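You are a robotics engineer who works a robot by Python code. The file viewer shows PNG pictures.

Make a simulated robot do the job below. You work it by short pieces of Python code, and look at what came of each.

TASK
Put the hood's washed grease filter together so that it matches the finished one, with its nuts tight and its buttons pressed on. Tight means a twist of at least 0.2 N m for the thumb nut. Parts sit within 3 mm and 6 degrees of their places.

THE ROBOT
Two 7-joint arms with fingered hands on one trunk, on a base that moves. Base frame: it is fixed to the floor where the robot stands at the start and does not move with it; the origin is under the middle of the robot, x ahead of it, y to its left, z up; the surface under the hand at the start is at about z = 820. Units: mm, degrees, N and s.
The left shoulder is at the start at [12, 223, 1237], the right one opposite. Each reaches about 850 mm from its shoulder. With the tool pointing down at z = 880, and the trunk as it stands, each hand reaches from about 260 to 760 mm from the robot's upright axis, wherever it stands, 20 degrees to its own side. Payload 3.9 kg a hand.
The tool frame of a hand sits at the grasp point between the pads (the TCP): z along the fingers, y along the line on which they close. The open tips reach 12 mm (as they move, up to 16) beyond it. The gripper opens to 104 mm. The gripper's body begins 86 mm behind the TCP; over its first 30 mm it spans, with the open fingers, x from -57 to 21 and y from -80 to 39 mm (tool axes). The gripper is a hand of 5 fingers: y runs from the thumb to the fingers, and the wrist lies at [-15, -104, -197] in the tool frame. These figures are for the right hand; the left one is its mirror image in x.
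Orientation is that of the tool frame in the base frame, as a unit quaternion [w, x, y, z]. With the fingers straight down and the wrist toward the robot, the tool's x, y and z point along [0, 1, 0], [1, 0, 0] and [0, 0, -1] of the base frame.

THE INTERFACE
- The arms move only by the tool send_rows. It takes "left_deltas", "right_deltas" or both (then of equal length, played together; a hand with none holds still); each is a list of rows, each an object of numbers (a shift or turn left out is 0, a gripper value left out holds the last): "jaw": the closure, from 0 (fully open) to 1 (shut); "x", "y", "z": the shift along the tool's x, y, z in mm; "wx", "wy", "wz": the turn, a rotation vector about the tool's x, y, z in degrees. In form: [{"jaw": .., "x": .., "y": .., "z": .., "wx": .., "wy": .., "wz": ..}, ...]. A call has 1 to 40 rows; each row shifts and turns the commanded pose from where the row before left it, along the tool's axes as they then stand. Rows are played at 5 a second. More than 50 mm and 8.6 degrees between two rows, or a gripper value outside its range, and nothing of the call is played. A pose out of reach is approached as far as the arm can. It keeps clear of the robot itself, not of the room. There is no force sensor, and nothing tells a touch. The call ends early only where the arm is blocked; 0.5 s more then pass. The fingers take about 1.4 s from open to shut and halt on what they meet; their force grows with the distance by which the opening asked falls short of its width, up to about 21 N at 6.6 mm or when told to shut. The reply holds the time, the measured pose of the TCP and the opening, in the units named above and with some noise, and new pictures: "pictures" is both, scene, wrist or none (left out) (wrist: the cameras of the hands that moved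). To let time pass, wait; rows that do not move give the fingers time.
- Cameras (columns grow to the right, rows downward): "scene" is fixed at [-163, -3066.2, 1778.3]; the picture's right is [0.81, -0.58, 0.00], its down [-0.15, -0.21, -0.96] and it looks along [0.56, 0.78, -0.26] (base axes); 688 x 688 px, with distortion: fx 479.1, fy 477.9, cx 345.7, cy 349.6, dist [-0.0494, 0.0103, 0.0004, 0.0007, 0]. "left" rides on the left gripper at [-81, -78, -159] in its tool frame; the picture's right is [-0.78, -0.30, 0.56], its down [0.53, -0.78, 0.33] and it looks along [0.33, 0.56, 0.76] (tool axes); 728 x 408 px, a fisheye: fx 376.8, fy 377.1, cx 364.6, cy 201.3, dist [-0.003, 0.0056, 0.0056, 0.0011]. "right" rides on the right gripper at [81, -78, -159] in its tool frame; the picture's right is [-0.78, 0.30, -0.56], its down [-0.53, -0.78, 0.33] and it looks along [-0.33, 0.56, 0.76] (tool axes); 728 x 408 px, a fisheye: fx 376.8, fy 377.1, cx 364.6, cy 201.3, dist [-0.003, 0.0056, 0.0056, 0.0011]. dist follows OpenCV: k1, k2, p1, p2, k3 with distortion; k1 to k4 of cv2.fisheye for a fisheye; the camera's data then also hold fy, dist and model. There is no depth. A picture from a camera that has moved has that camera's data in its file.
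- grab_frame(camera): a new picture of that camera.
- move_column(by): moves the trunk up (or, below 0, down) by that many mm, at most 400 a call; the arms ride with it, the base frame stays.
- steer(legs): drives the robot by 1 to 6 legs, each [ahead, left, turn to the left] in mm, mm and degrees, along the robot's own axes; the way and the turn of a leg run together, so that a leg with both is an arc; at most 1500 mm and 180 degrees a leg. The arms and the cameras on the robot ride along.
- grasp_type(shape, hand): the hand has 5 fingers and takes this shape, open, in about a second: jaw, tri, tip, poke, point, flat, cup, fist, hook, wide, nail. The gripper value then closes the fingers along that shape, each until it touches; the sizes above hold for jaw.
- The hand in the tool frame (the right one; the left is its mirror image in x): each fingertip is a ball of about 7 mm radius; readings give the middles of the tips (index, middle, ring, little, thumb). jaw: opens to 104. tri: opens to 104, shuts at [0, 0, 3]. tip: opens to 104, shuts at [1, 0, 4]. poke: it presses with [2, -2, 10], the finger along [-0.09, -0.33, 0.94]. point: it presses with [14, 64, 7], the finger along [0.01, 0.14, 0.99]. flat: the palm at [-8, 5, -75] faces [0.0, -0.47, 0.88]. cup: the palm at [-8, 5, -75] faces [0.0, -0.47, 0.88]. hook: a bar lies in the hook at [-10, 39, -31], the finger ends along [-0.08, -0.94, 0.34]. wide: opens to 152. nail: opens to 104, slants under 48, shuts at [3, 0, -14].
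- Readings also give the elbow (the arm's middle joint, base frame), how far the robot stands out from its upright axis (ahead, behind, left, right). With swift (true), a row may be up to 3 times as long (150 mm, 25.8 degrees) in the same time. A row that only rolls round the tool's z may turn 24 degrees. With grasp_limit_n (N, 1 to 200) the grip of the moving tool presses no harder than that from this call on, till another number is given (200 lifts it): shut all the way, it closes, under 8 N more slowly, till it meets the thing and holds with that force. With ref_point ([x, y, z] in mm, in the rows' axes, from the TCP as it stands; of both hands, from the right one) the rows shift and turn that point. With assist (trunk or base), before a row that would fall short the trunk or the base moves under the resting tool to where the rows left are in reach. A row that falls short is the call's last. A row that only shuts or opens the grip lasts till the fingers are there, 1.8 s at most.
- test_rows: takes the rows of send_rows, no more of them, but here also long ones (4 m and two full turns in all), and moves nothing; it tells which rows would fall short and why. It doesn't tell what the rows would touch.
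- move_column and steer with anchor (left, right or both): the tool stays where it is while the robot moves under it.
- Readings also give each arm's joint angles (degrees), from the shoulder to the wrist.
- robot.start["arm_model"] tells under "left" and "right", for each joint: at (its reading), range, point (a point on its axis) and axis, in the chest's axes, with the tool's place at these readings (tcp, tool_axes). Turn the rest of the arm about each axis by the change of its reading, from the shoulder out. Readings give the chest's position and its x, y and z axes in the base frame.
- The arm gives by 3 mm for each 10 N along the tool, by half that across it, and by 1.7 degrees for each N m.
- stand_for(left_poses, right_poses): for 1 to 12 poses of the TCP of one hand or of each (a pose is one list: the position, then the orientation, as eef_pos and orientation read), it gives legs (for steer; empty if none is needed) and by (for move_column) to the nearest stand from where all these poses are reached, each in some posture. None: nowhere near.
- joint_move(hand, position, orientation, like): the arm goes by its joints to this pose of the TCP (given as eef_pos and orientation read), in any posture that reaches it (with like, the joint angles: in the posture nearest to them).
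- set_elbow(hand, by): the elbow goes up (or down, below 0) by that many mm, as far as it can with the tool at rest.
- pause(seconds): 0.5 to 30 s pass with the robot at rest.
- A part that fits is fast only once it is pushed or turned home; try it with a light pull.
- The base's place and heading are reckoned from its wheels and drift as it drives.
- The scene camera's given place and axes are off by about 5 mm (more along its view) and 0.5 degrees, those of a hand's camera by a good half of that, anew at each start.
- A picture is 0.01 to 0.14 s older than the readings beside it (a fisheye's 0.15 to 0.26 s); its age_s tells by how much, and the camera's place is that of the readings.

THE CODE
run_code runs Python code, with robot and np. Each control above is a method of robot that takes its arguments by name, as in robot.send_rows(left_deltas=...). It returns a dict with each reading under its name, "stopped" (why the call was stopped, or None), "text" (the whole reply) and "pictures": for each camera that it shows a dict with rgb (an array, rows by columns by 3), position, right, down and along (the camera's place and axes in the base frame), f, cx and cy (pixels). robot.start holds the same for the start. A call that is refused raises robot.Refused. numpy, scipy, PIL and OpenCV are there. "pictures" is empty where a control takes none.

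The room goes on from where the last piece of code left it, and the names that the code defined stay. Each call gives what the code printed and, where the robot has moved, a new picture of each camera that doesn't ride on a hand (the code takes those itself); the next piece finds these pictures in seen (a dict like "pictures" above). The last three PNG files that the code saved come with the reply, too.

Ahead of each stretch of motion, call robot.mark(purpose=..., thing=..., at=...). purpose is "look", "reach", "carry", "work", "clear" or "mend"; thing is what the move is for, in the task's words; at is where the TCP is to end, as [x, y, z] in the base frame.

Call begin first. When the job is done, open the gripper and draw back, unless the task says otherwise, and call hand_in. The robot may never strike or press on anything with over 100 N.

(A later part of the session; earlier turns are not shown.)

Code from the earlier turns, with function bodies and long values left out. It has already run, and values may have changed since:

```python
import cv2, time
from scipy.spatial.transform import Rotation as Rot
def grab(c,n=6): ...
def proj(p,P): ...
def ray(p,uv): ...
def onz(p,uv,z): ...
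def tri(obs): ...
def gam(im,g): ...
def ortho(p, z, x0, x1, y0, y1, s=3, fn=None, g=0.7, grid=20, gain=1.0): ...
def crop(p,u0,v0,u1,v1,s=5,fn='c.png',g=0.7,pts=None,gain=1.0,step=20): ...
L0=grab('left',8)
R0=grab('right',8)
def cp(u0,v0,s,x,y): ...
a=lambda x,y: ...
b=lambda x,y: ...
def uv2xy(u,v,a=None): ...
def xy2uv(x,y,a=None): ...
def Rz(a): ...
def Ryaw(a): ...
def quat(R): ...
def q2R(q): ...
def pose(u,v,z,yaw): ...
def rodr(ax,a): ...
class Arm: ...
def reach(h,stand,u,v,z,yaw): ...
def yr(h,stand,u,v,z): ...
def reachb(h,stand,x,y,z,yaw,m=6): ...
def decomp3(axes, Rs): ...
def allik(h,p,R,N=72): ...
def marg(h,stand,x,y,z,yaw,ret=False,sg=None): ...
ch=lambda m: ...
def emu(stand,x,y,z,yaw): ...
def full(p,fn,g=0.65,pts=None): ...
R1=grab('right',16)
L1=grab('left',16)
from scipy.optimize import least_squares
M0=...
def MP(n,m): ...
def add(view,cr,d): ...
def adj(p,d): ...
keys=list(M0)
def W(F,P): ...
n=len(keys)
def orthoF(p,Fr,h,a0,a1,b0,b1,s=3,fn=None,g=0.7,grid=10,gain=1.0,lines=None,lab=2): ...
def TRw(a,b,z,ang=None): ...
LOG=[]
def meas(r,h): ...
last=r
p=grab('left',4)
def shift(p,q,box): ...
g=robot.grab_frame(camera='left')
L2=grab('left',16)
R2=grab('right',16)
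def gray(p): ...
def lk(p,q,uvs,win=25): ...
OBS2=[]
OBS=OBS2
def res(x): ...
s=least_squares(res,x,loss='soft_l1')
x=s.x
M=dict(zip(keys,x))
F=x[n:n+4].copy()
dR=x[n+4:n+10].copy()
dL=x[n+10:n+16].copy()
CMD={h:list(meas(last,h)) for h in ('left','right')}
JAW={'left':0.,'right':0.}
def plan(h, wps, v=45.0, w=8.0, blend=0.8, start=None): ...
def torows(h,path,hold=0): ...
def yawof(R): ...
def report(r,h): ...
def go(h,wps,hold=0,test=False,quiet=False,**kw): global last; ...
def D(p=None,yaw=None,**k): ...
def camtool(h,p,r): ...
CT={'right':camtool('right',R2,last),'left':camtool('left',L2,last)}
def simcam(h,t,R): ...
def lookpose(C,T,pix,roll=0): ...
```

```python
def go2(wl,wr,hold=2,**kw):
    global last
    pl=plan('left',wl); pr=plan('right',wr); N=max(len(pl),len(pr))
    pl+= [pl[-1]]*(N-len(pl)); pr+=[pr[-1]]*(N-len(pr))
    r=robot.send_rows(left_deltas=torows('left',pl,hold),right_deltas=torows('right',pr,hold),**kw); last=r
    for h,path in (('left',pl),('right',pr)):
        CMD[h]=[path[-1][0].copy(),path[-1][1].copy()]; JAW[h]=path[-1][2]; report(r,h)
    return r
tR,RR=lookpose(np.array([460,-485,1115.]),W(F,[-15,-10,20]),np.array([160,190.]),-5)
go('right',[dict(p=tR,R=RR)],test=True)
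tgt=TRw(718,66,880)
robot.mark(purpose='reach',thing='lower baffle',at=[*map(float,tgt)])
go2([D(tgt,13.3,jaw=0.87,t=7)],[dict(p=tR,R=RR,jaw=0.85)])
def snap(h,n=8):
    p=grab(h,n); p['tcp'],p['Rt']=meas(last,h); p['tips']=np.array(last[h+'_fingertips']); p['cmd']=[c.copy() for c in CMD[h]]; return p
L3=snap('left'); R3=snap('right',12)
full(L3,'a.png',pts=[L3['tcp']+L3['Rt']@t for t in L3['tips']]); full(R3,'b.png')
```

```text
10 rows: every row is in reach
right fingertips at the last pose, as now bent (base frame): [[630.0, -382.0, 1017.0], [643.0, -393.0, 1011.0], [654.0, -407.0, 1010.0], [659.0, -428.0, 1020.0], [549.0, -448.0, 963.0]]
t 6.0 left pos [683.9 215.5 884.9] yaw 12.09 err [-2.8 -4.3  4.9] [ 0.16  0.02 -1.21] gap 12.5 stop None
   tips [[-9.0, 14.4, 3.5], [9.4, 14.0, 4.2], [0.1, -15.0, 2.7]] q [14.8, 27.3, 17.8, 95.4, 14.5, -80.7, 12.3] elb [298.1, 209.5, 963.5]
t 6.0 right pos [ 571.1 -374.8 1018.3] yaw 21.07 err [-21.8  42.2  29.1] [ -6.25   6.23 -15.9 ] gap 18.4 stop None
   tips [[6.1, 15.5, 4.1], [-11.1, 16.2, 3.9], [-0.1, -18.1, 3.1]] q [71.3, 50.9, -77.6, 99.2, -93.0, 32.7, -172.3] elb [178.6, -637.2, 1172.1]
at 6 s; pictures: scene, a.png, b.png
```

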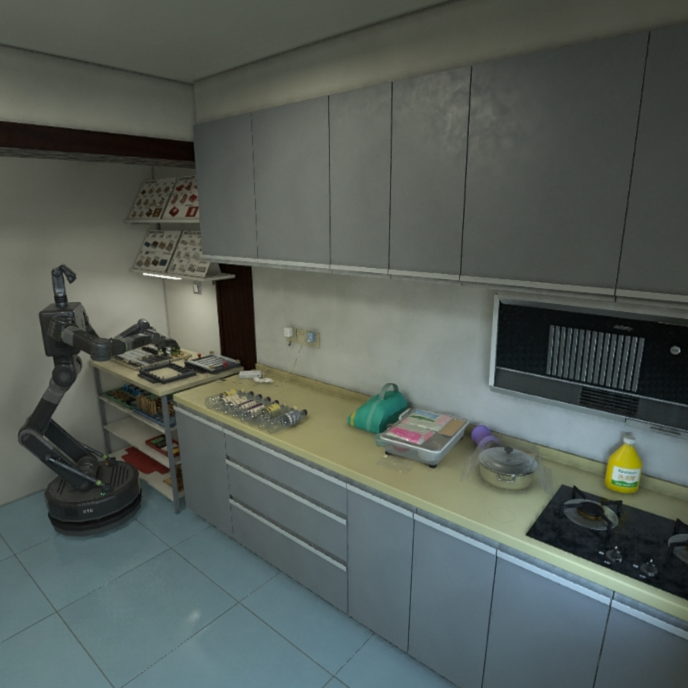

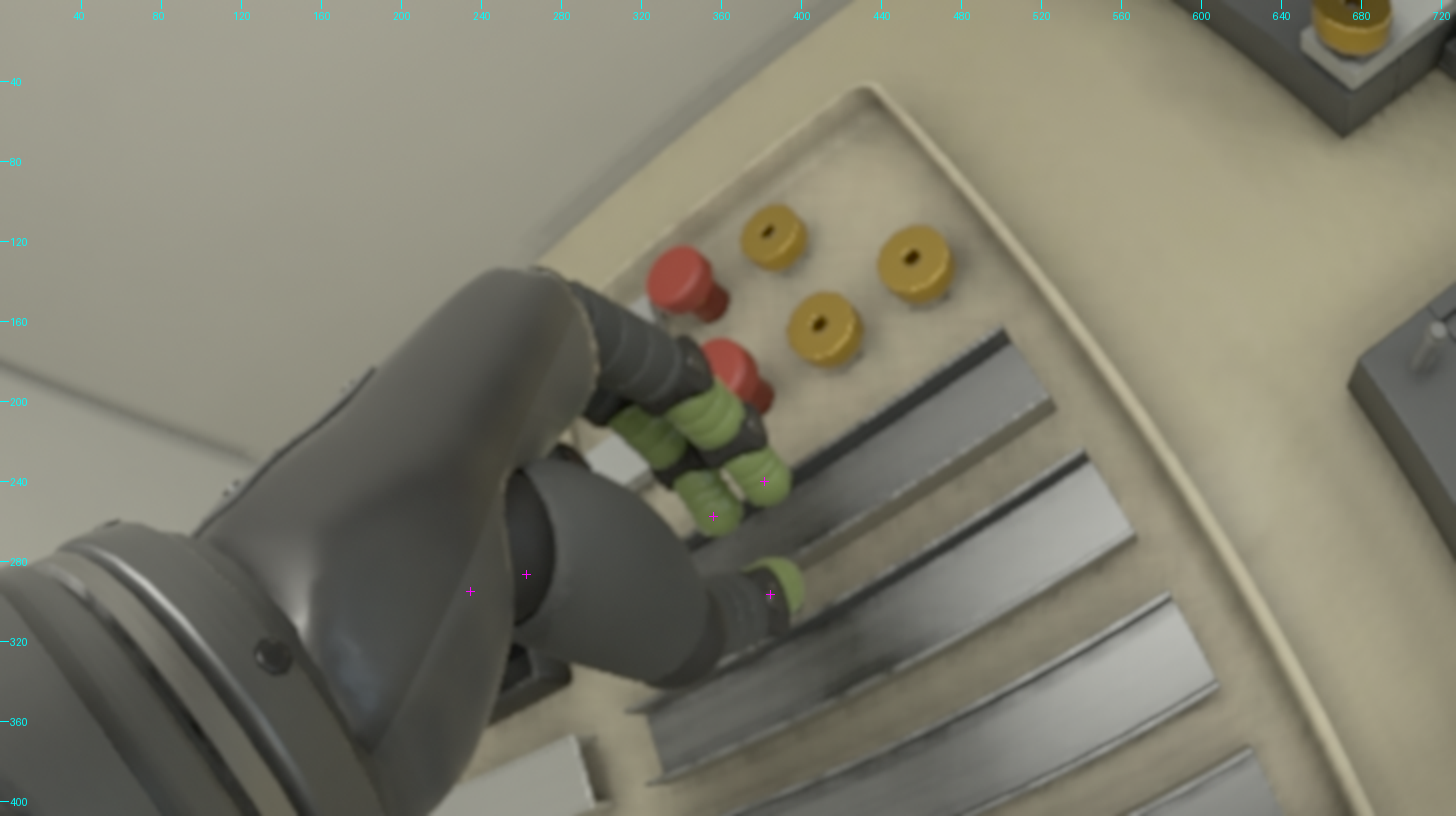

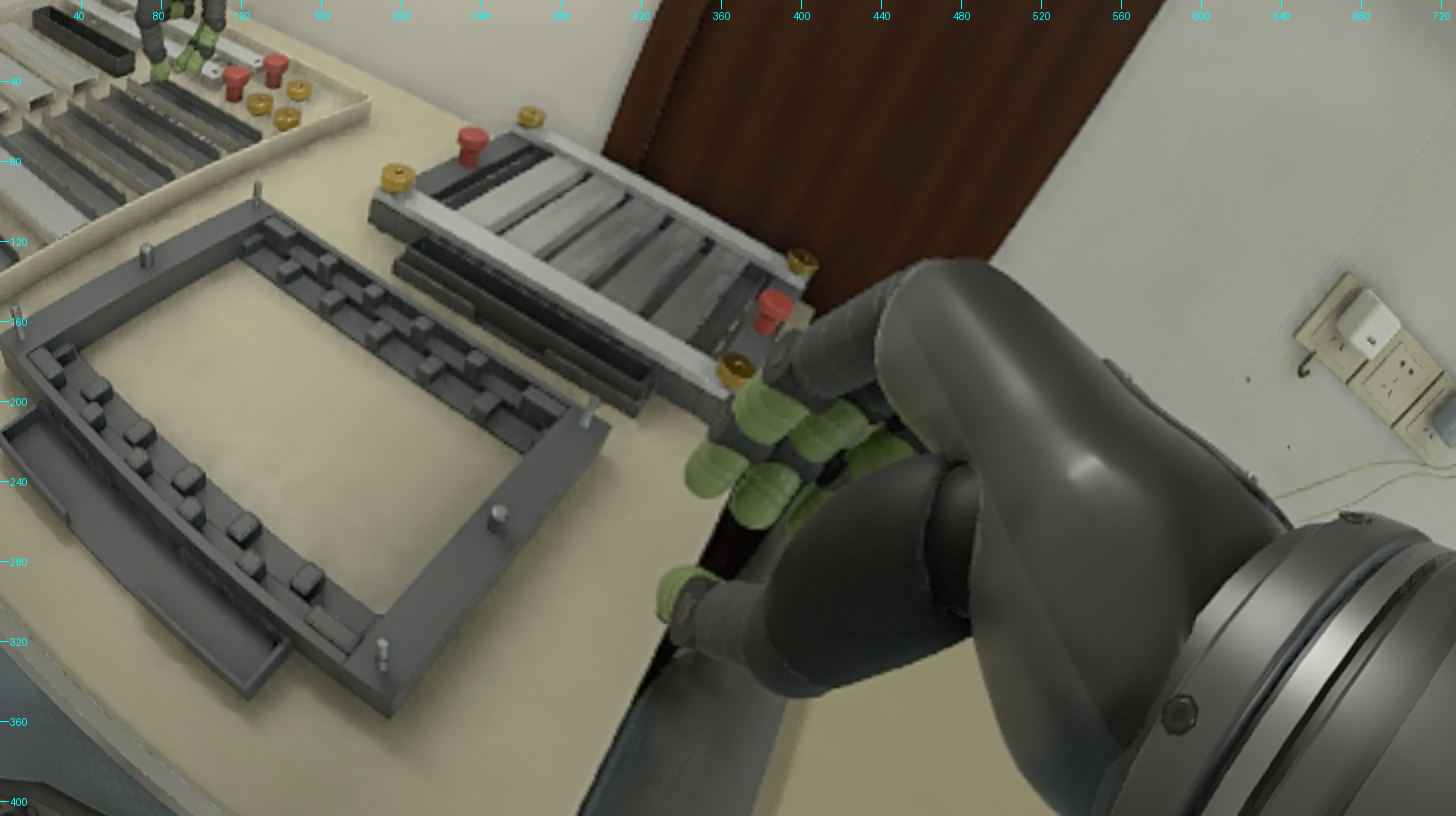

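```python
print(last['text']); print([k for k in last])
t=robot.test_rows(left_deltas=[dict(x=0.)]); print(t['text']); print(t.keys())
```

```text
t: 6.0
left_eef_pos: [683.9, 215.5, 884.9]
left_orientation: [-0.001, 0.629, 0.778, 0.001]
left_finger_gap: 12.5
left_shape: tri
left_fingertips: [[-9.0, 14.4, 3.5], [9.4, 14.0, 4.2], [25.6, -7.2, -54.8], [36.8, -7.8, -62.0], [0.1, -15.0, 2.7]]
left_joint angles: [14.8, 27.3, 17.8, 95.4, 14.5, -80.7, 12.3]
left_elbow: [298.1, 209.5, 963.5]
right_eef_pos: [571.1, -374.8, 1018.3]
right_orientation: [-0.028, 0.535, 0.819, 0.208]
right_finger_gap: 18.4
right_shape: jaw
right_fingertips: [[6.1, 15.5, 4.1], [-11.1, 16.2, 3.9], [-26.6, 17.1, 0.2], [-42.8, 19.7, -12.0], [-0.1, -18.1, 3.1]]
right_joint angles: [71.3, 50.9, -77.6, 99.2, -93.0, 32.7, -172.3]
right_elbow: [178.6, -637.2, 1172.1]
right hand out of reach, approached as far as the arm can: row 8 (row 8: joint 7 at its end (1 is at the shoulder); short by 26.0 mm and 9.0 degrees)
left joints allow a turn about the tool's z of: [120.0, -140.0]
right joints allow a turn about the tool's z of: [0.0, 0.0]
trunk travel left (down, up): [-351.0, 40.0]
robot x, y, heading: [95.7, -127.6, -16.5]
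stands out: [589.0, 332.0, 560.0, 537.0]
chest position: [69.1, -117.0, 1239.0]
chest axes: [[0.9595, -0.2814, -0.0076], [0.2814, 0.9596, -0.0003], [0.0074, -0.0018, 1.0]]
['stopped', 'text', 't', 'left_eef_pos', 'left_orientation', 'left_finger_gap', 'left_shape', 'left_fingertips', 'left_joint angles', 'left_elbow', 'right_eef_pos', 'right_orientation', 'right_finger_gap', 'right_shape', 'right_fingertips', 'right_joint angles', 'right_elbow', 'right hand out of reach, approached as far as the arm can', "left joints allow a turn about the tool's z of", "right joints allow a turn about the tool's z of", 'trunk travel left (down, up)', 'robot x, y, heading', 'stands out', 'chest position', 'chest axes', 'pictures']
every row is in reach
left fingertips at the last pose, as now bent (base frame): [[699.0, 211.0, 882.0], [695.0, 229.0, 882.0], [671.0, 240.0, 941.0], [668.0, 250.0, 948.0], [669.0, 214.0, 883.0]]
dict_keys(['stopped', 'text', 'every row is in reach', 'left fingertips at the last pose, as now bent (base frame)', 'pictures'])
at 6 s; pictures: scene
```

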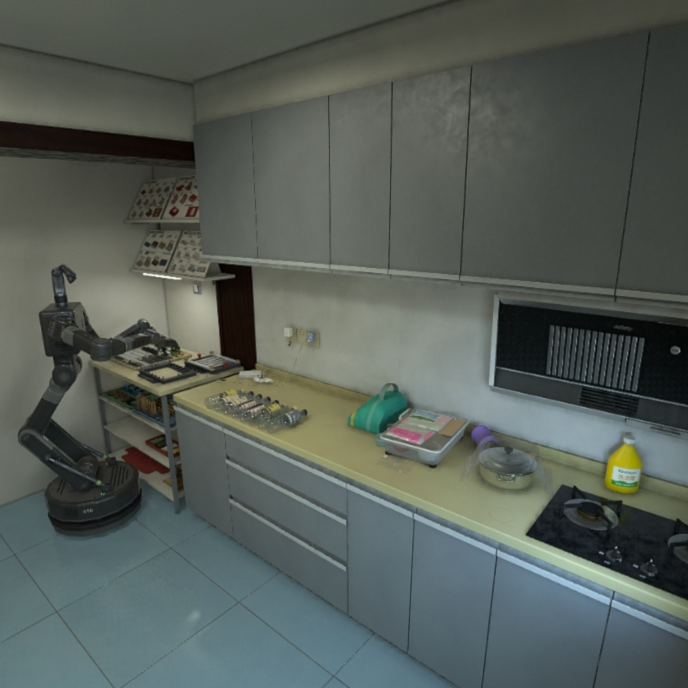

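```python
for h in CMD: CMD[h]=list(meas(last,h))
L3b=snap('left',12); R3b=snap('right',16)
print(shift(L3,L3b,(380,90,520,200)),shift(R3,R3b,(100,150,300,300)))
L3,R3=L3b,R3b
crop(L3,310,90,620,400,4.5,'a.png',g=0.7,step=10)
crop(R3,0,0,200,200,7,'b.png',g=0.6,step=10)
crop(R3,90,160,320,370,6,'c.png',g=0.55,step=10)
```

```text
[0. 0.] [0. 0.]
at 6 s; pictures: a.png, b.png, c.png
```

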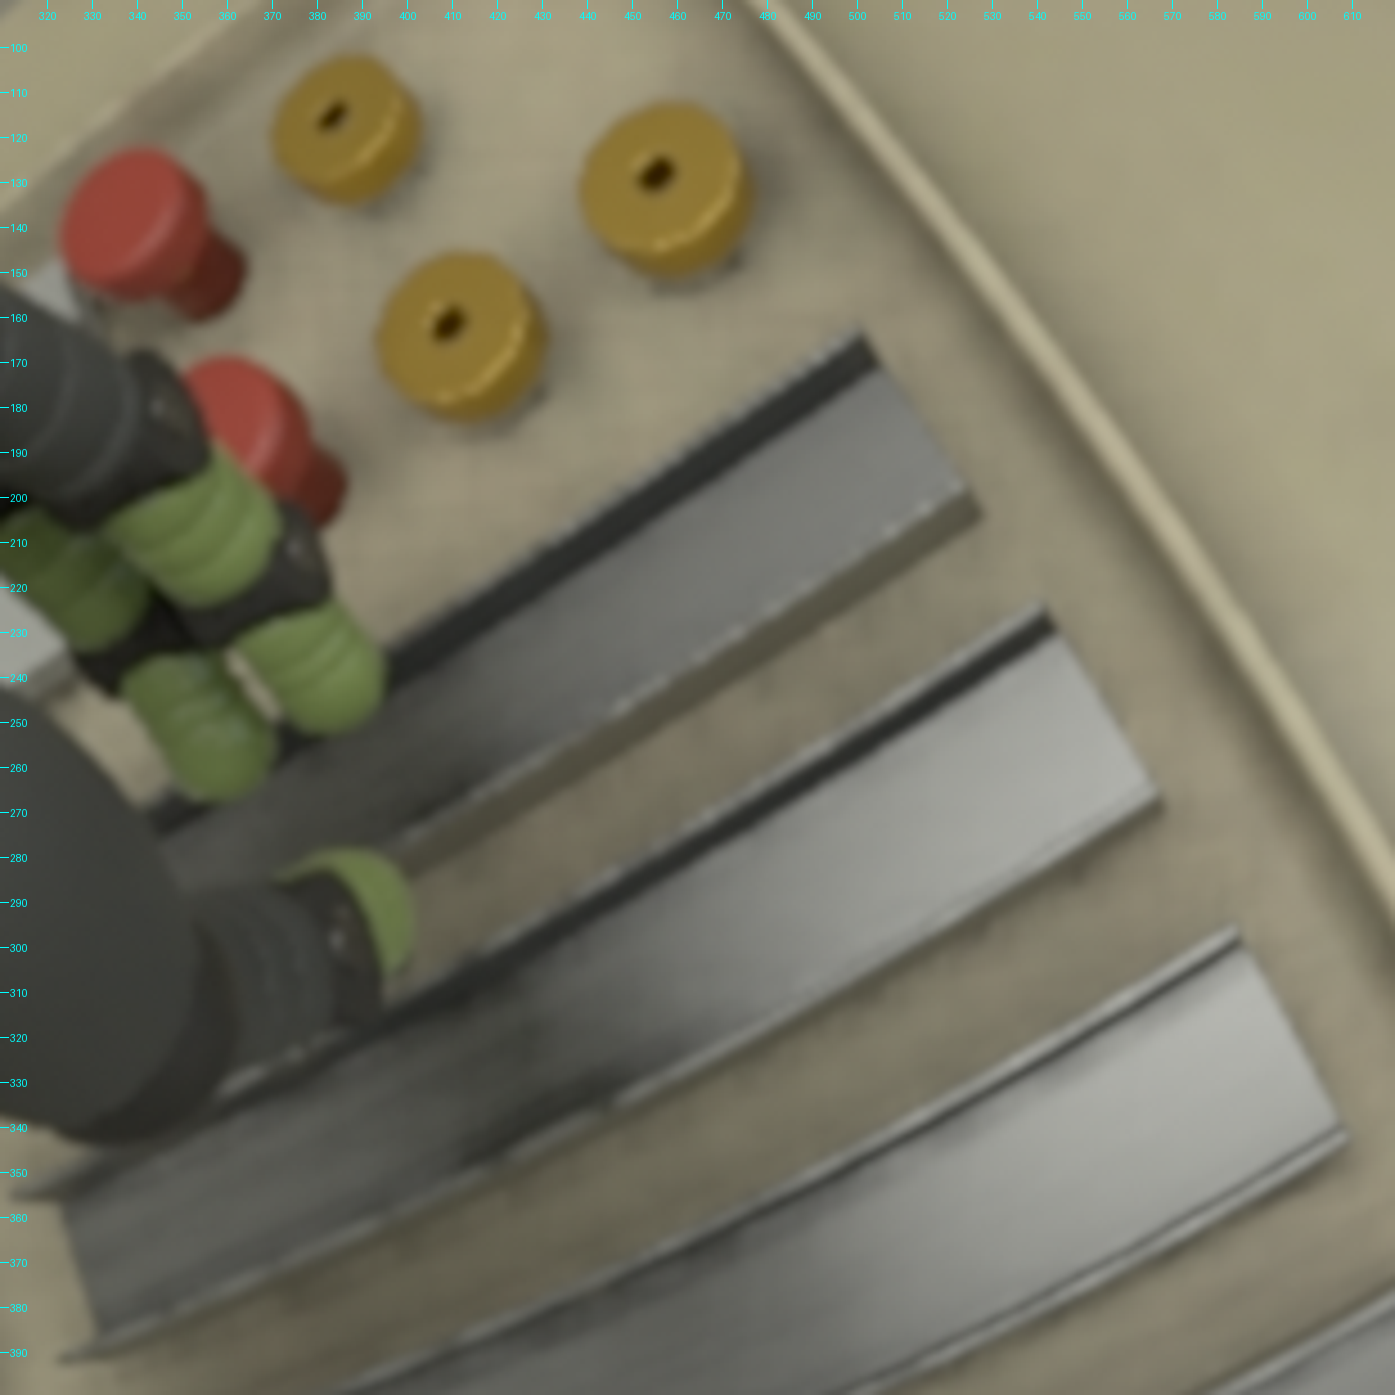

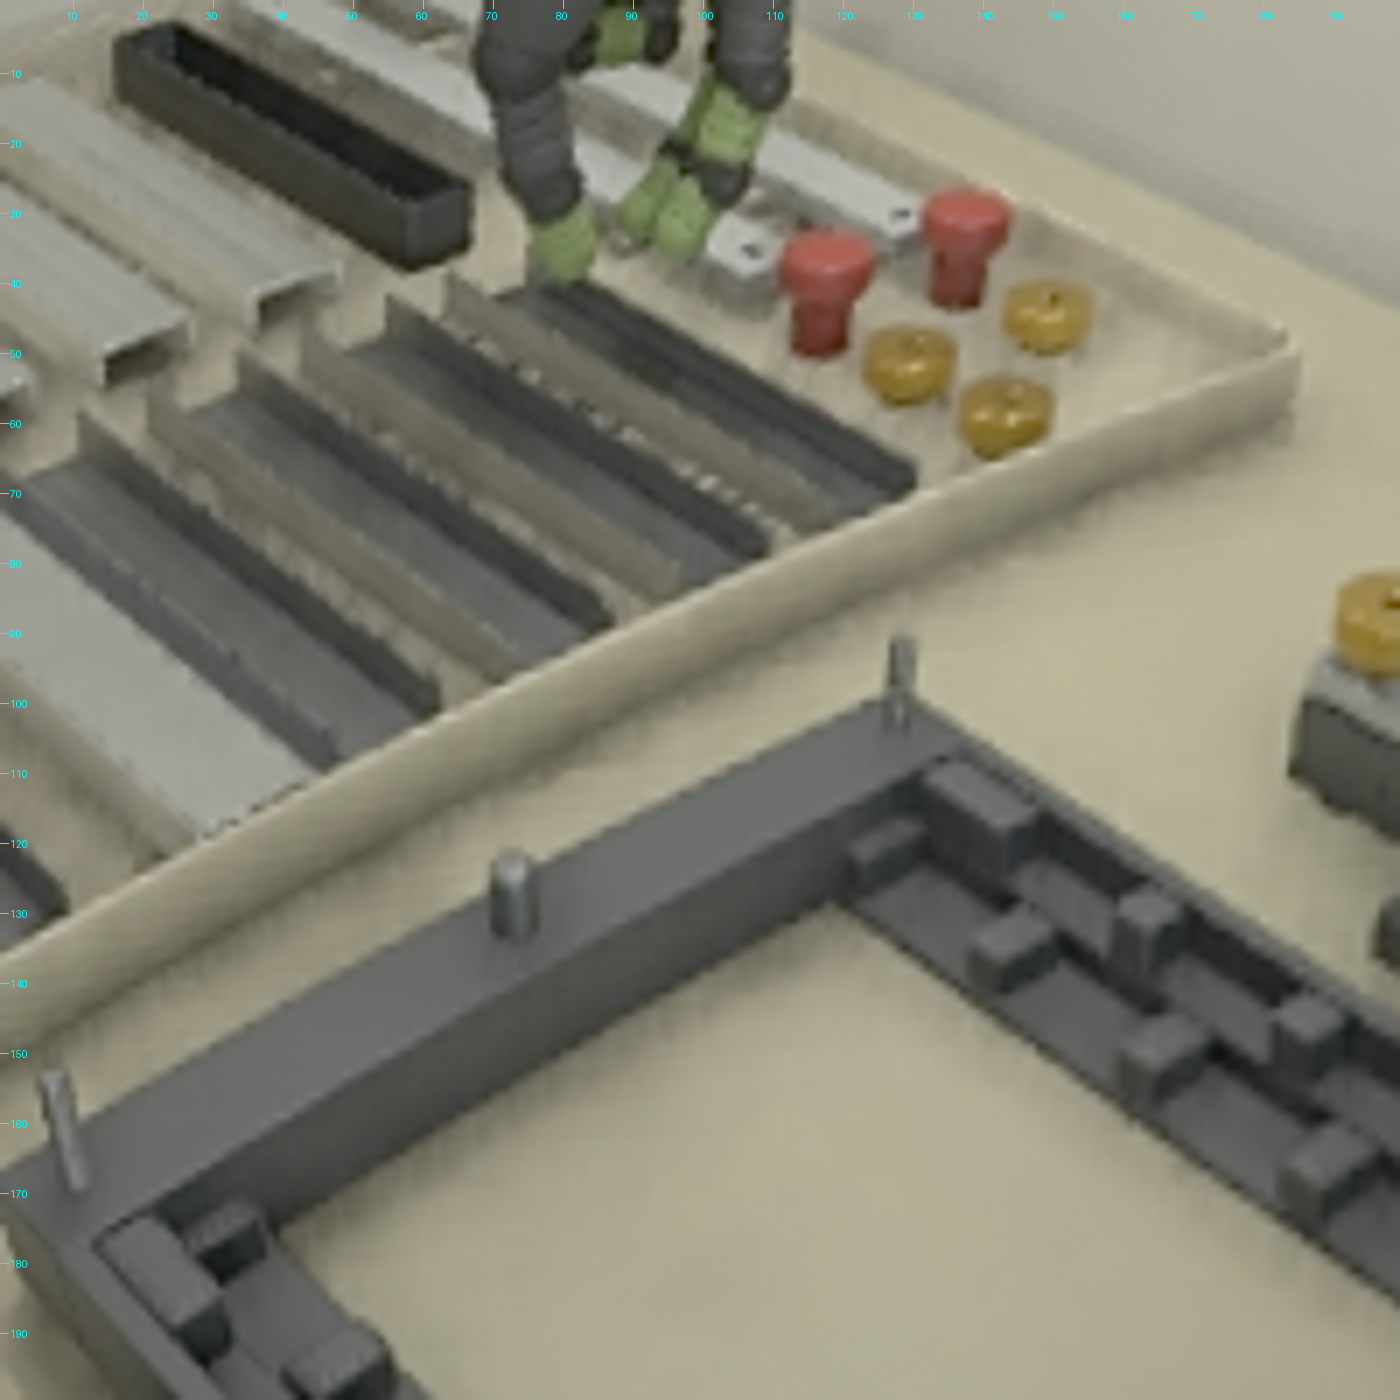

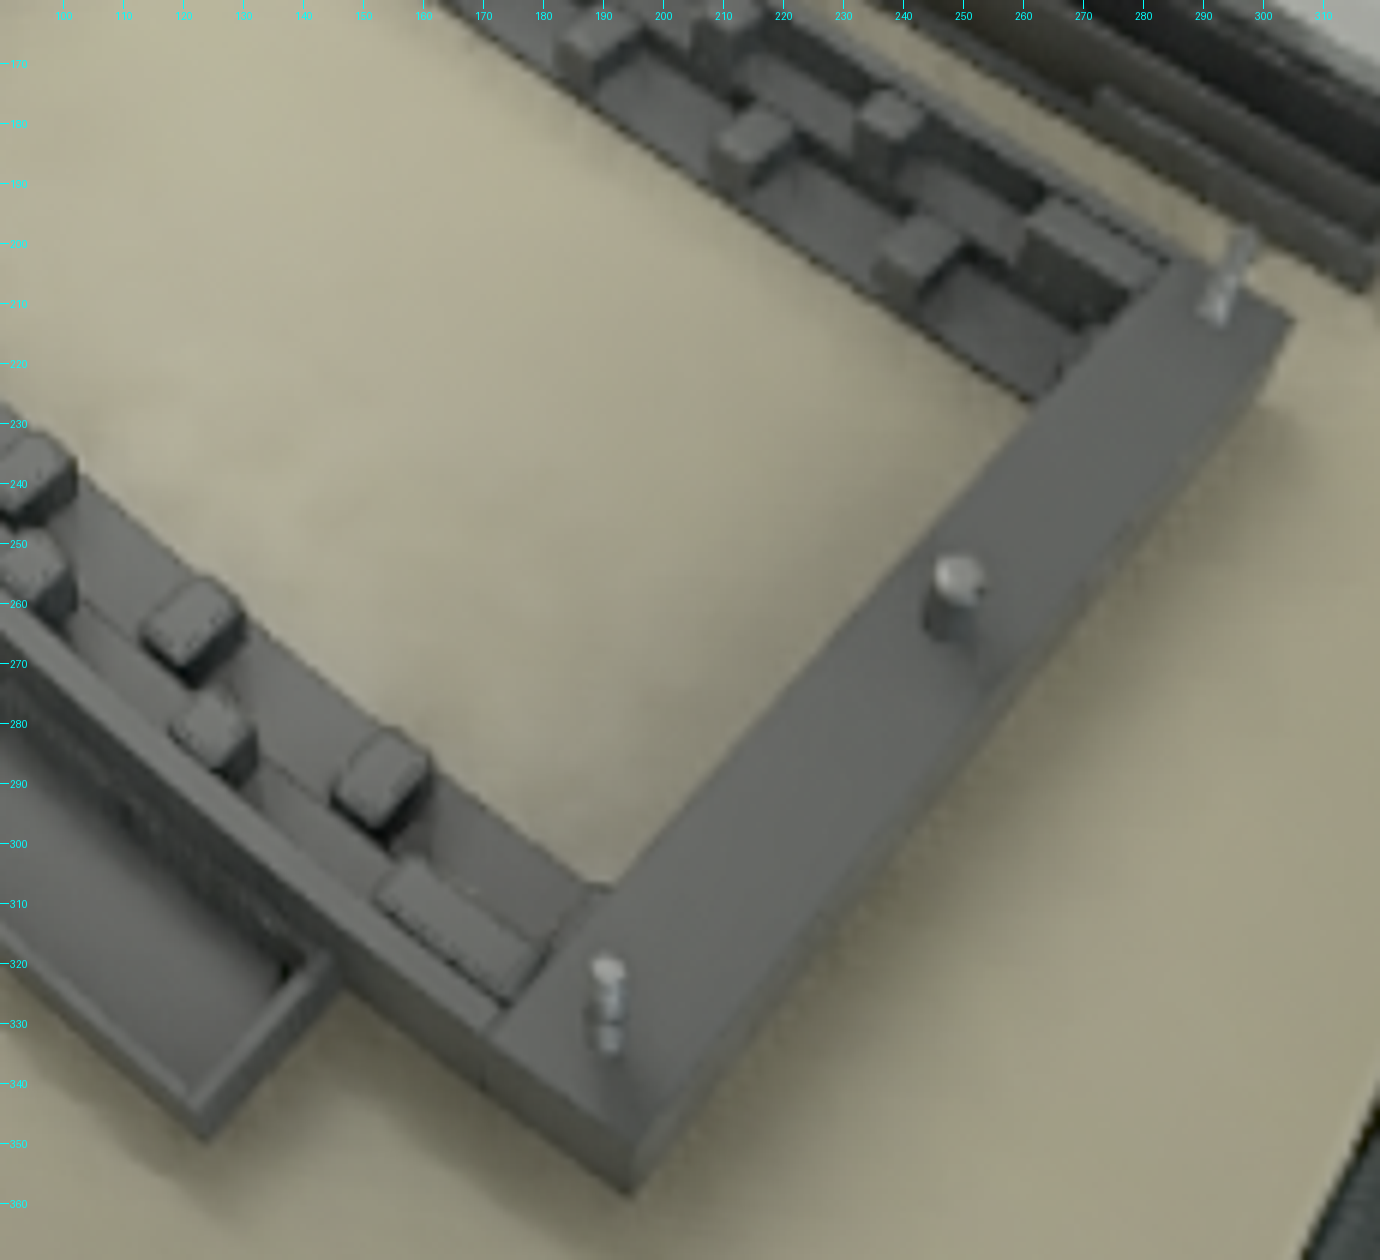

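```python
crop(L2,310,200,600,408,5,'a.png',g=0.7,step=10)
crop(L3,620,0,728,260,4,'b.png',g=0.6,step=10)
```

```text
at 6 s; pictures: a.png, b.png
```

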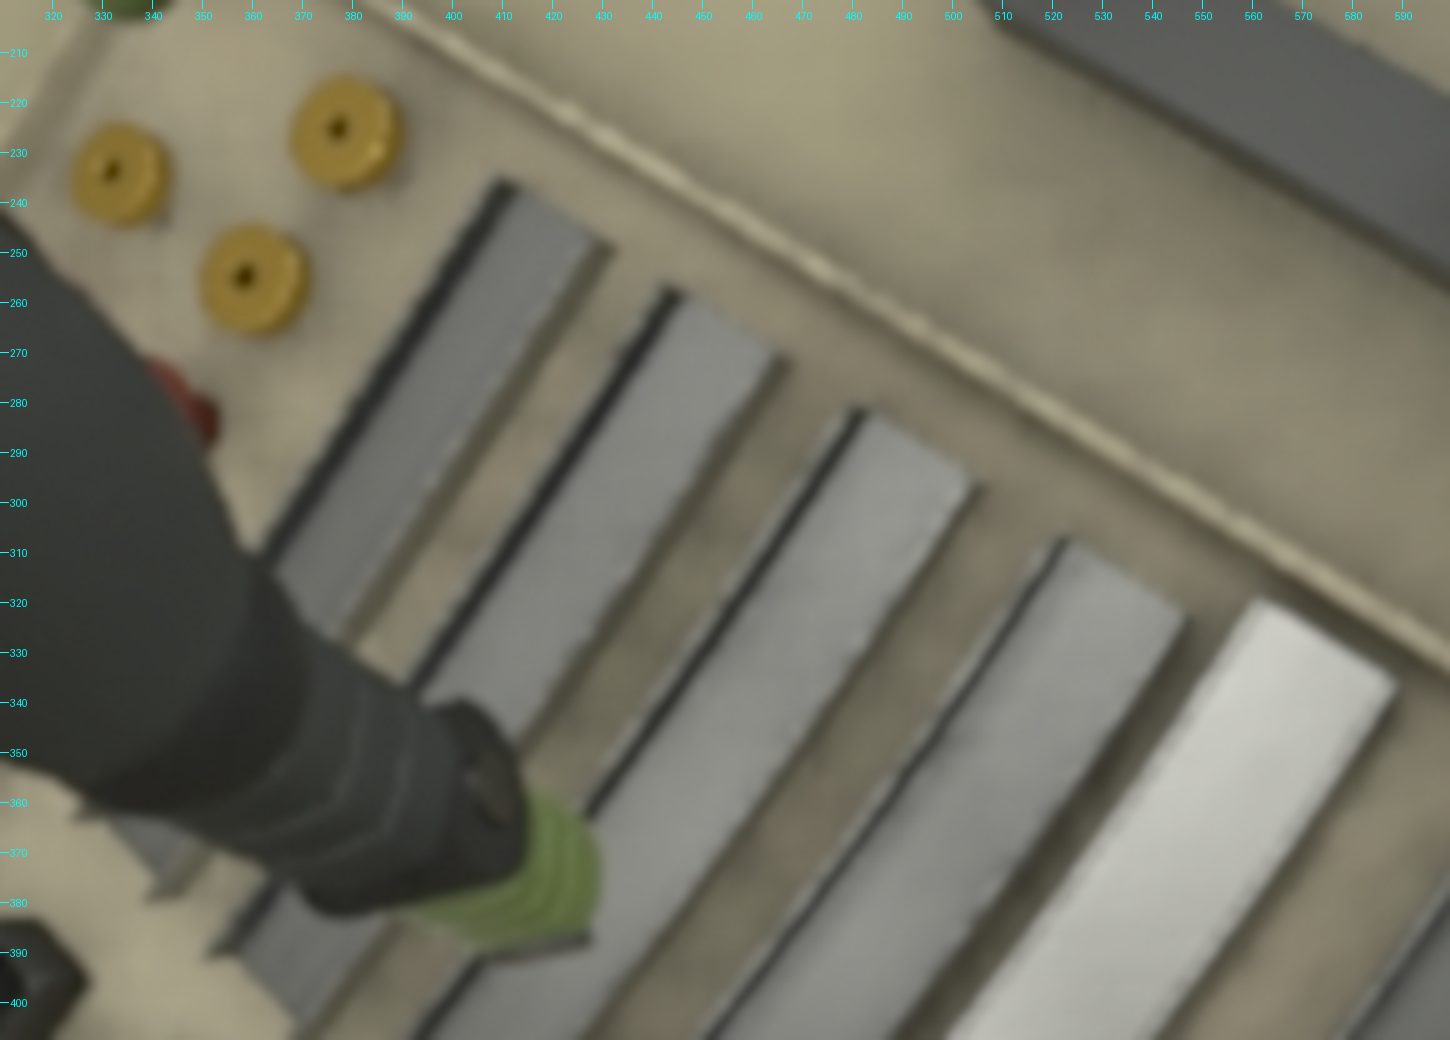

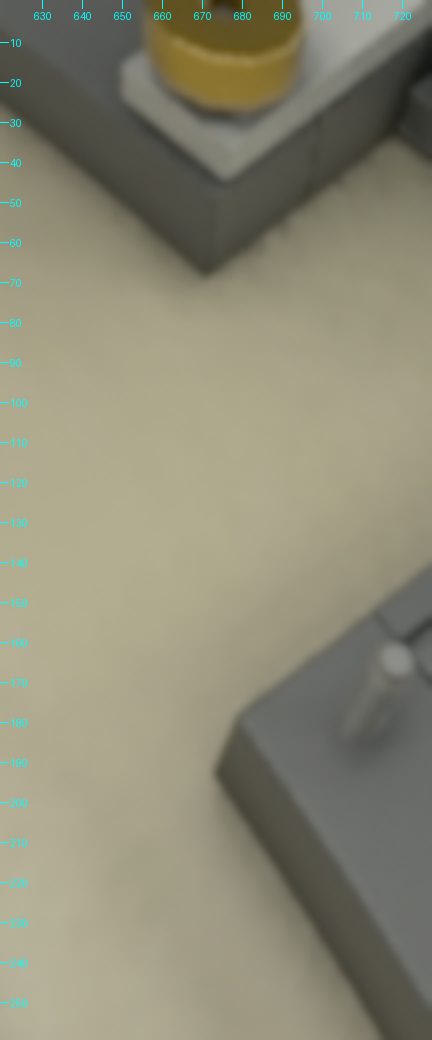

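```python
VIEW={'R0':R0,'L0':L0,'R2':R2,'L2':L2,'R3':R3,'L3':L3}
add('R3',(0,0,7),{'studt:FL':(902,642),'studb:FL':(897,726),'pint:L':(513,862),'pinb:L':(517,930),'studt:NL':(54,1077),'studb:NL':(80,1183),'ledge:FL':(833,897),'lt:F:1':(1012,932),'lt:F:2':(1160,1040),'lt:F:3':(1328,1152),'ut:F:1':(1148,905),'ut:F:2':(1307,1017),'raili:NL':(92,1245),'raili:FL':(955,753),'lt:N:1':(335,1358),
 '*btn1':(826,250),'*btn2':(966,205),'*bar1R':(752,249),'*bar2R':(901,213),'*b1nLt':(443,270),'*b2fLt':(388,295),'*b2nLt':(300,320),'*b3fLt':(240,345),'*b3nLt':(148,392),'*b4fLt':(80,412),'*nutA':(914,341),'*nutB':(1052,297),'*nutC':(1012,390)})
add('R3',(90,160,6),{'lt:F:4':(752,135),'lt:F:5':(920,245),'ut:F:4':(890,113),'corner:FR':(1296,320),'studt:FR':(1245,240),'studb:FR':(1213,312),'pint:R':(960,578),'studt:NR':(608,968),'studb:NR':(610,1040),'cornerb:NR':(630,1198),'corner:NR':(635,1150),'railo:NR':(487,1040),'raili:NR':(510,1007),'lt:N:5':(381,775),'lt:N:4':(192,620),'ut:N:4':(207,727),'seat:R':(205,1112)})
add('L3',(620,0,4),{'studt:FL':(396,659),'corner:FL':(238,717),'cornerb:FL':(215,775),'railo:FL':(377,610),'studb:FL':(360,728)})
add('L3',(310,90,4.5),{'*nutB':(333,116),'*nutC':(657,174),'*nutA':(449,324),'*b1fRt':(860,330),'*b1nRt':(968,488),'*b1nRb':(985,515),'*b2fRt':(1042,603),'*b2nRt':(1160,790),'*b3fRt':(1236,926),'*b3nRt':(1349,1135),'*b2fLt':(12,1192),'*b2nLt':(58,1358),'*btn2':(122,212)})
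add('L2',(310,200,5),{'*nutB':(112,171),'*nutC':(339,129),'*nutA':(245,276),'*b1fRt':(497,175),'*b1nRt':(602,238),'*b1nRb':(619,250),'*b2fRt':(662,283),'*b2nRt':(778,353),'*b3fRt':(848,404),'*b3nRt':(975,480),'*b2fLt':(208,953),'*b1nLt':(145,897),'*b1fLt':(72,818)})
add('R0',(130,0,8),{'*bar1R':(411,56),'*nutA':(767,233),'*nutB':(857,78),'*nutC':(956,322),'*btn1':(600,100),'*b1fLt':(68,114),'*b1fRt':(938,495)})
add('L0',(390,0,8),{'*bar1R':(448,338),'*bar2R':(291,215),'*nutA':(766,52),'*btn1':(596,140),'*btn2':(403,55),'*b1fLt':(420,660)})
OLD={'R0','L0'}
def BA(verbose=True):
    global M,F,dR,dL,PT,dV,dB
    names=sorted({k for v,k,uv in OBS if k[0]=='*'}); names=[k for k in names if sum(o[1]==k for o in OBS)>1]
    obs=[o for o in OBS if o[1][0]!='*' or o[1] in names]; vs=sorted({o[0] for o in obs})
    P0=[tri([(adj(VIEW[v],dR if v[0]=='R' else dL),uv) for v,k,uv in obs if k==nm])[0] for nm in names]
    n=len(keys); x0=np.r_[[M[k] for k in keys],F,dR,dL,np.zeros(3),np.zeros(6*len(vs)),np.ravel(P0)]
    def un(x): return dict(zip(keys,x)),x[n:n+4],x[n+4:n+10],x[n+10:n+16],x[n+16:n+19],x[n+19:n+19+6*len(vs)].reshape(-1,6),dict(zip(names,x[n+19+6*len(vs):].reshape(-1,3)))
    def res(x):
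        m,F,dR,dL,dB,dV,PT=un(x); r=np.zeros((len(obs),2))
        for v,d in zip(vs,dV):
            idx=[i for i,o in enumerate(obs) if o[0]==v]
            P=np.array([PT[obs[i][1]] if obs[i][1][0]=='*' else W(F,MP(obs[i][1],m)) for i in idx])
            if v in OLD: P=(P-[600,0,0])@Rz(dB[2]).T+[600+dB[0],dB[1],0]
            r[idx]=(proj(adj(VIEW[v],(dR if v[0]=='R' else dL)+d),P)-np.array([obs[i][2] for i in idx]))/.45
        pr=np.array([2,2,2,.25,.25,.25])
        return np.r_[r.ravel(),dR/pr,dL/pr,dB/np.array([4,4,.5]),(dV/np.array([.25,.25,.25,.06,.06,.06])).ravel(),(x[:n]-np.array(list(M0.values())))/20]
    s=least_squares(res,x0,loss='soft_l1',max_nfev=30); x=s.x; sd=np.sqrt(np.diag(np.linalg.inv(s.jac.T@s.jac)))
    M,F,dR,dL,dB,dV,PT=un(x); dV=dict(zip(vs,dV))
    rr=res(x)[:2*len(obs)].reshape(-1,2)*.45
    if verbose:
        print({k:round(float(v),1) for k,v in M.items()}); print('F',F.round(2),sd[n:n+4].round(2),'\ndR',dR.round(2),sd[n+4:n+10].round(2),'\ndL',dL.round(2),sd[n+10:n+16].round(2),'dB',dB.round(2))
        print('dV',{k:v.round(2).tolist() for k,v in dV.items()})
        print(rr.std(),[(o[0],o[1],r.round(1).tolist()) for o,r in zip(obs,rr) if np.abs(r).max()>1])
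        print({k:np.r_[xy2uv(*P[:2],13.3),P[2]].round(1).tolist() for k,P in PT.items()})
np.set_printoptions(suppress=True,linewidth=200)
BA()
```

```text
{'La': 108.9, 'Lb': 159.0, 'H': 21.3, 'w': 27.4, 't': 6.0, 'Li': 69.8, 'h1': 0.4, 'sa': 97.6, 'sb': 145.5, 'sh': 21.7, 'ph': 13.7, 'pitch': 43.8, 'ta': 81.0, 'th': 10.5, 'ua': 97.3, 'uh': 20.6, 'seatA': 144.0, 'seatB': 103.9, 'seatH': 11.5}
F [ 608.58 -131.37  822.87   11.42] [0.88 0.83 1.6  0.15] 
dR [-0.17  0.51  0.35 -0.29  0.33 -0.35] [1.49 1.15 1.16 0.12 0.1  0.13] 
dL [-0.12  1.03 -1.95 -0.23  0.13 -0.32] [1.07 1.2  1.27 0.12 0.14 0.14] dB [1.26 2.73 0.12]
dV {'L0': [-0.02, 0.02, 0.02, -0.01, -0.01, 0.0], 'L2': [0.0, 0.07, 0.0, -0.02, -0.0, 0.02], 'L3': [0.01, -0.08, -0.04, 0.02, 0.02, -0.03], 'R0': [0.05, 0.01, -0.02, 0.0, 0.02, 0.01], 'R2': [-0.04, -0.01, 0.05, 0.01, -0.02, -0.04], 'R3': [-0.01, 0.01, -0.02, -0.03, 0.01, 0.01]}
0.3430509019438469 [('R2', 'ledge:NR', [-0.5, 1.1]), ('R0', 'studb:FL', [-1.4, 0.1])]
{'*b1fLt': [750.5, 145.9, 837.2], '*b1fRt': [750.1, -32.3, 838.8], '*b1nLt': [722.1, 145.4, 838.5], '*b1nRb': [722.3, -32.9, 825.8], '*b1nRt': [726.4, -32.9, 827.2], '*b2fLt': [702.2, 144.4, 837.9], '*b2fRt': [701.9, -32.6, 841.5], '*b2nLt': [673.8, 144.0, 839.6], '*b2nRt': [675.2, -33.4, 834.7], '*b3fRt': [655.1, -33.1, 840.5], '*b3nRt': [626.8, -33.5, 835.3], '*bar1R': [795.7, 96.9, 839.5], '*bar2R': [847.4, 91.0, 839.6], '*btn1': [789.9, 57.5, 854.1], '*btn2': [842.1, 57.6, 853.5], '*nutA': [791.1, 18.9, 840.2], '*nutB': [844.3, 19.7, 838.5], '*nutC': [790.8, -20.9, 840.9]}
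at 6 s; pictures: none, as the robot has not moved
```

```python
def T13(a,b,z): return TRw(a,b,z,13.3)
_go=go
def go(h,wps,**kw):
    r=_go(h,wps,**kw)
    if not kw.get('test'):
        bad=[k for k in r if 'out of reach' in k or 'short' in k or 'blocked' in k]
        if bad or r['stopped']:
            print('!!',[(k,r[k]) for k in bad],r['stopped']); CMD[h]=list(meas(r,h)); raise RuntimeError('fell short')
    return r
tgt=T13(723.8,56.5,838)
robot.mark(purpose='reach',thing='lower baffle',at=[*map(float,tgt)])
go('left',[D(tgt+[0,0,18],13.2,jaw=0.93,v=20),D(tgt,v=8)],hold=1)
L4=snap('left',6)
go('left',[D(jaw=1.0)],blend=0,hold=2)
L5=snap('left',6)
cL=lambda p:adj(p,dL); cR=lambda p:adj(p,dR)
crop(L4,300,150,620,400,4,'a.png'); crop(L5,300,150,620,400,4,'b.png')
R4=snap('right',6); crop(R4,30,0,170,100,8,'c.png')
```

```text
t 7.4 left pos [690.8 222.5 842.6] yaw 13.23 err [-0.6  1.   4.6] [ 0.29 -0.37  0.04] gap 7.9 stop None
   tips [[-9.0, 11.4, 3.9], [8.9, 9.6, 4.3], [-0.6, -10.9, 3.3]] q [13.6, 25.7, 17.4, 88.8, 12.8, -72.6, 12.2] elb [295.3, 198.5, 959.2]
t 9.3 left pos [690.1 222.8 839.5] yaw 13.49 err [-1.3  1.3  1.5] [ 0.02 -0.16  0.29] gap 0.2 stop None
   tips [[-10.3, 4.1, 4.0], [13.5, 4.1, 4.0], [0.2, -7.1, 1.6]] q [13.5, 25.5, 17.4, 88.7, 12.6, -72.5, 12.5] elb [291.6, 202.0, 958.4]
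at 9 s; pictures: scene, a.png, b.png, c.png
```

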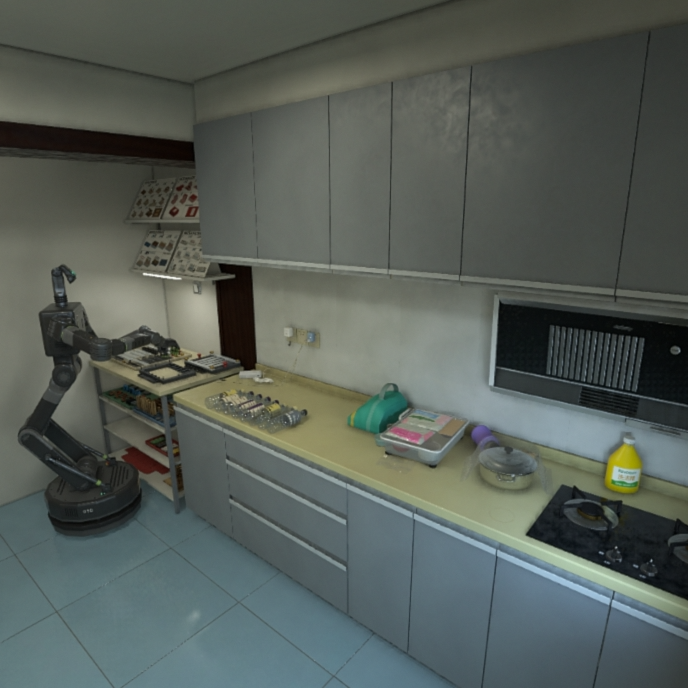

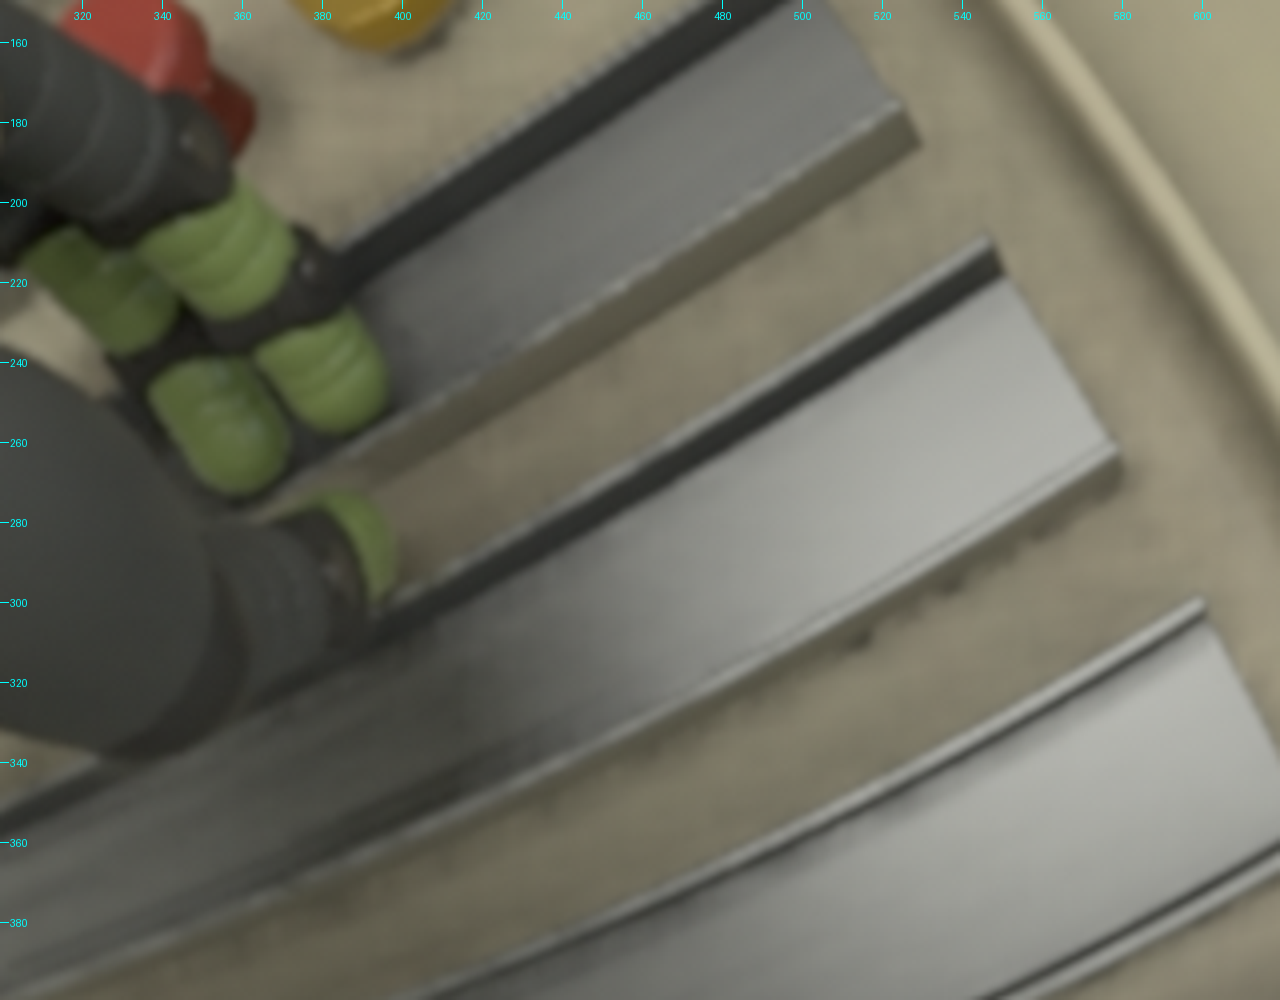

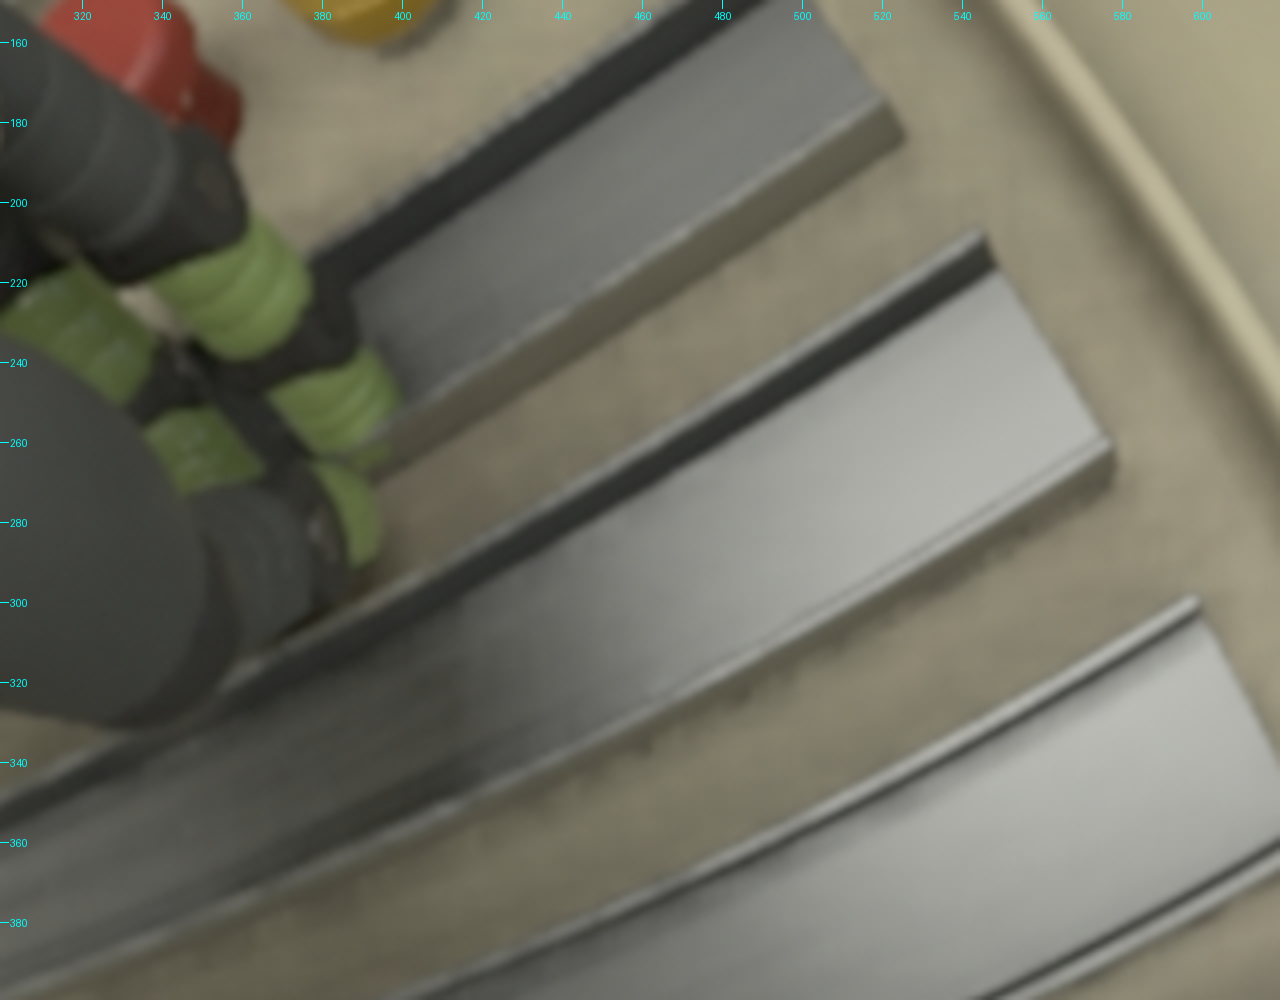

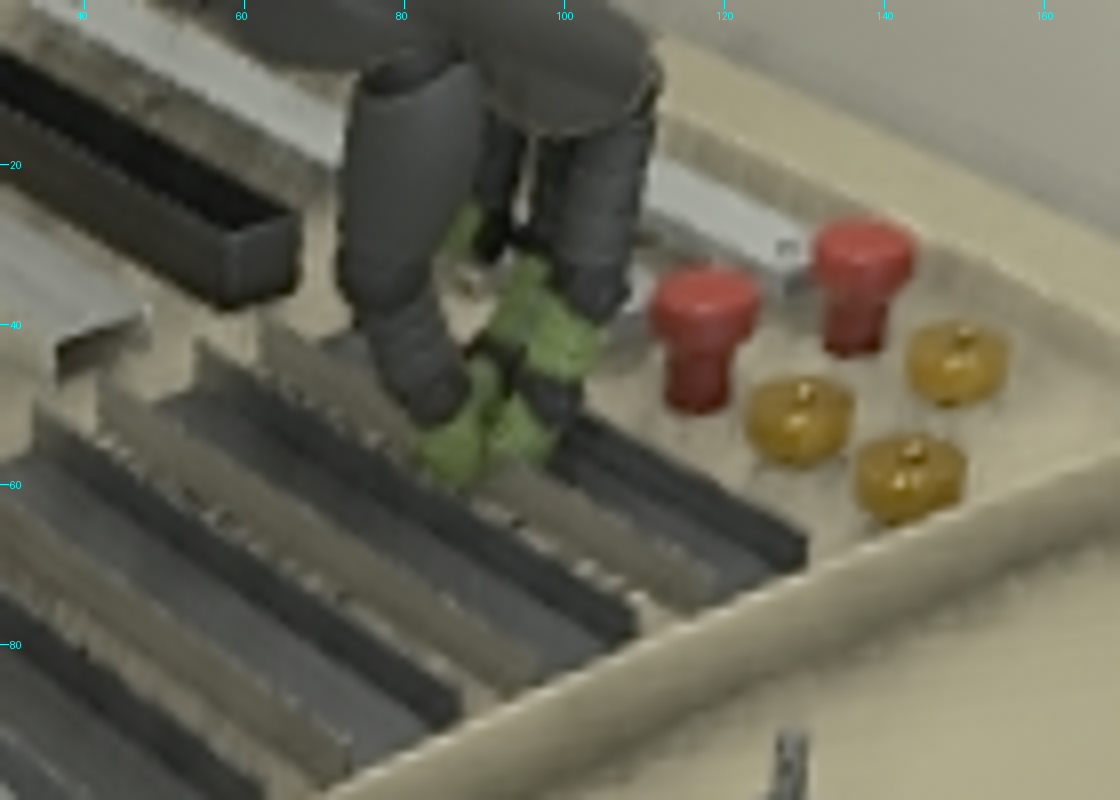

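```python
slot=lambda i:(3.5-i)*M['pitch']
robot.mark(purpose='carry',thing='lower baffle',at=[*map(float,W(F,[0,slot(6)+14,17]))])
go('left',[D(tgt+[0,0,30],v=10)],hold=2)
L6=snap('left',6); R4=snap('right',6)
crop(L6,260,100,620,400,3.5,'a.png'); crop(R4,30,0,170,100,8,'c.png')
```

```text
t 10.9 left pos [692.1 223.2 868.6] yaw 13.65 err [0.7 1.7 0.6] [0.   0.   0.45] gap 0.2 stop None
   tips [[-9.1, 3.9, 3.1], [7.1, 4.7, 3.0], [-0.9, -6.4, 1.9]] q [14.9, 26.8, 17.7, 91.9, 13.3, -77.5, 12.8] elb [296.5, 204.3, 963.7]
at 11 s; pictures: scene, a.png, c.png
```

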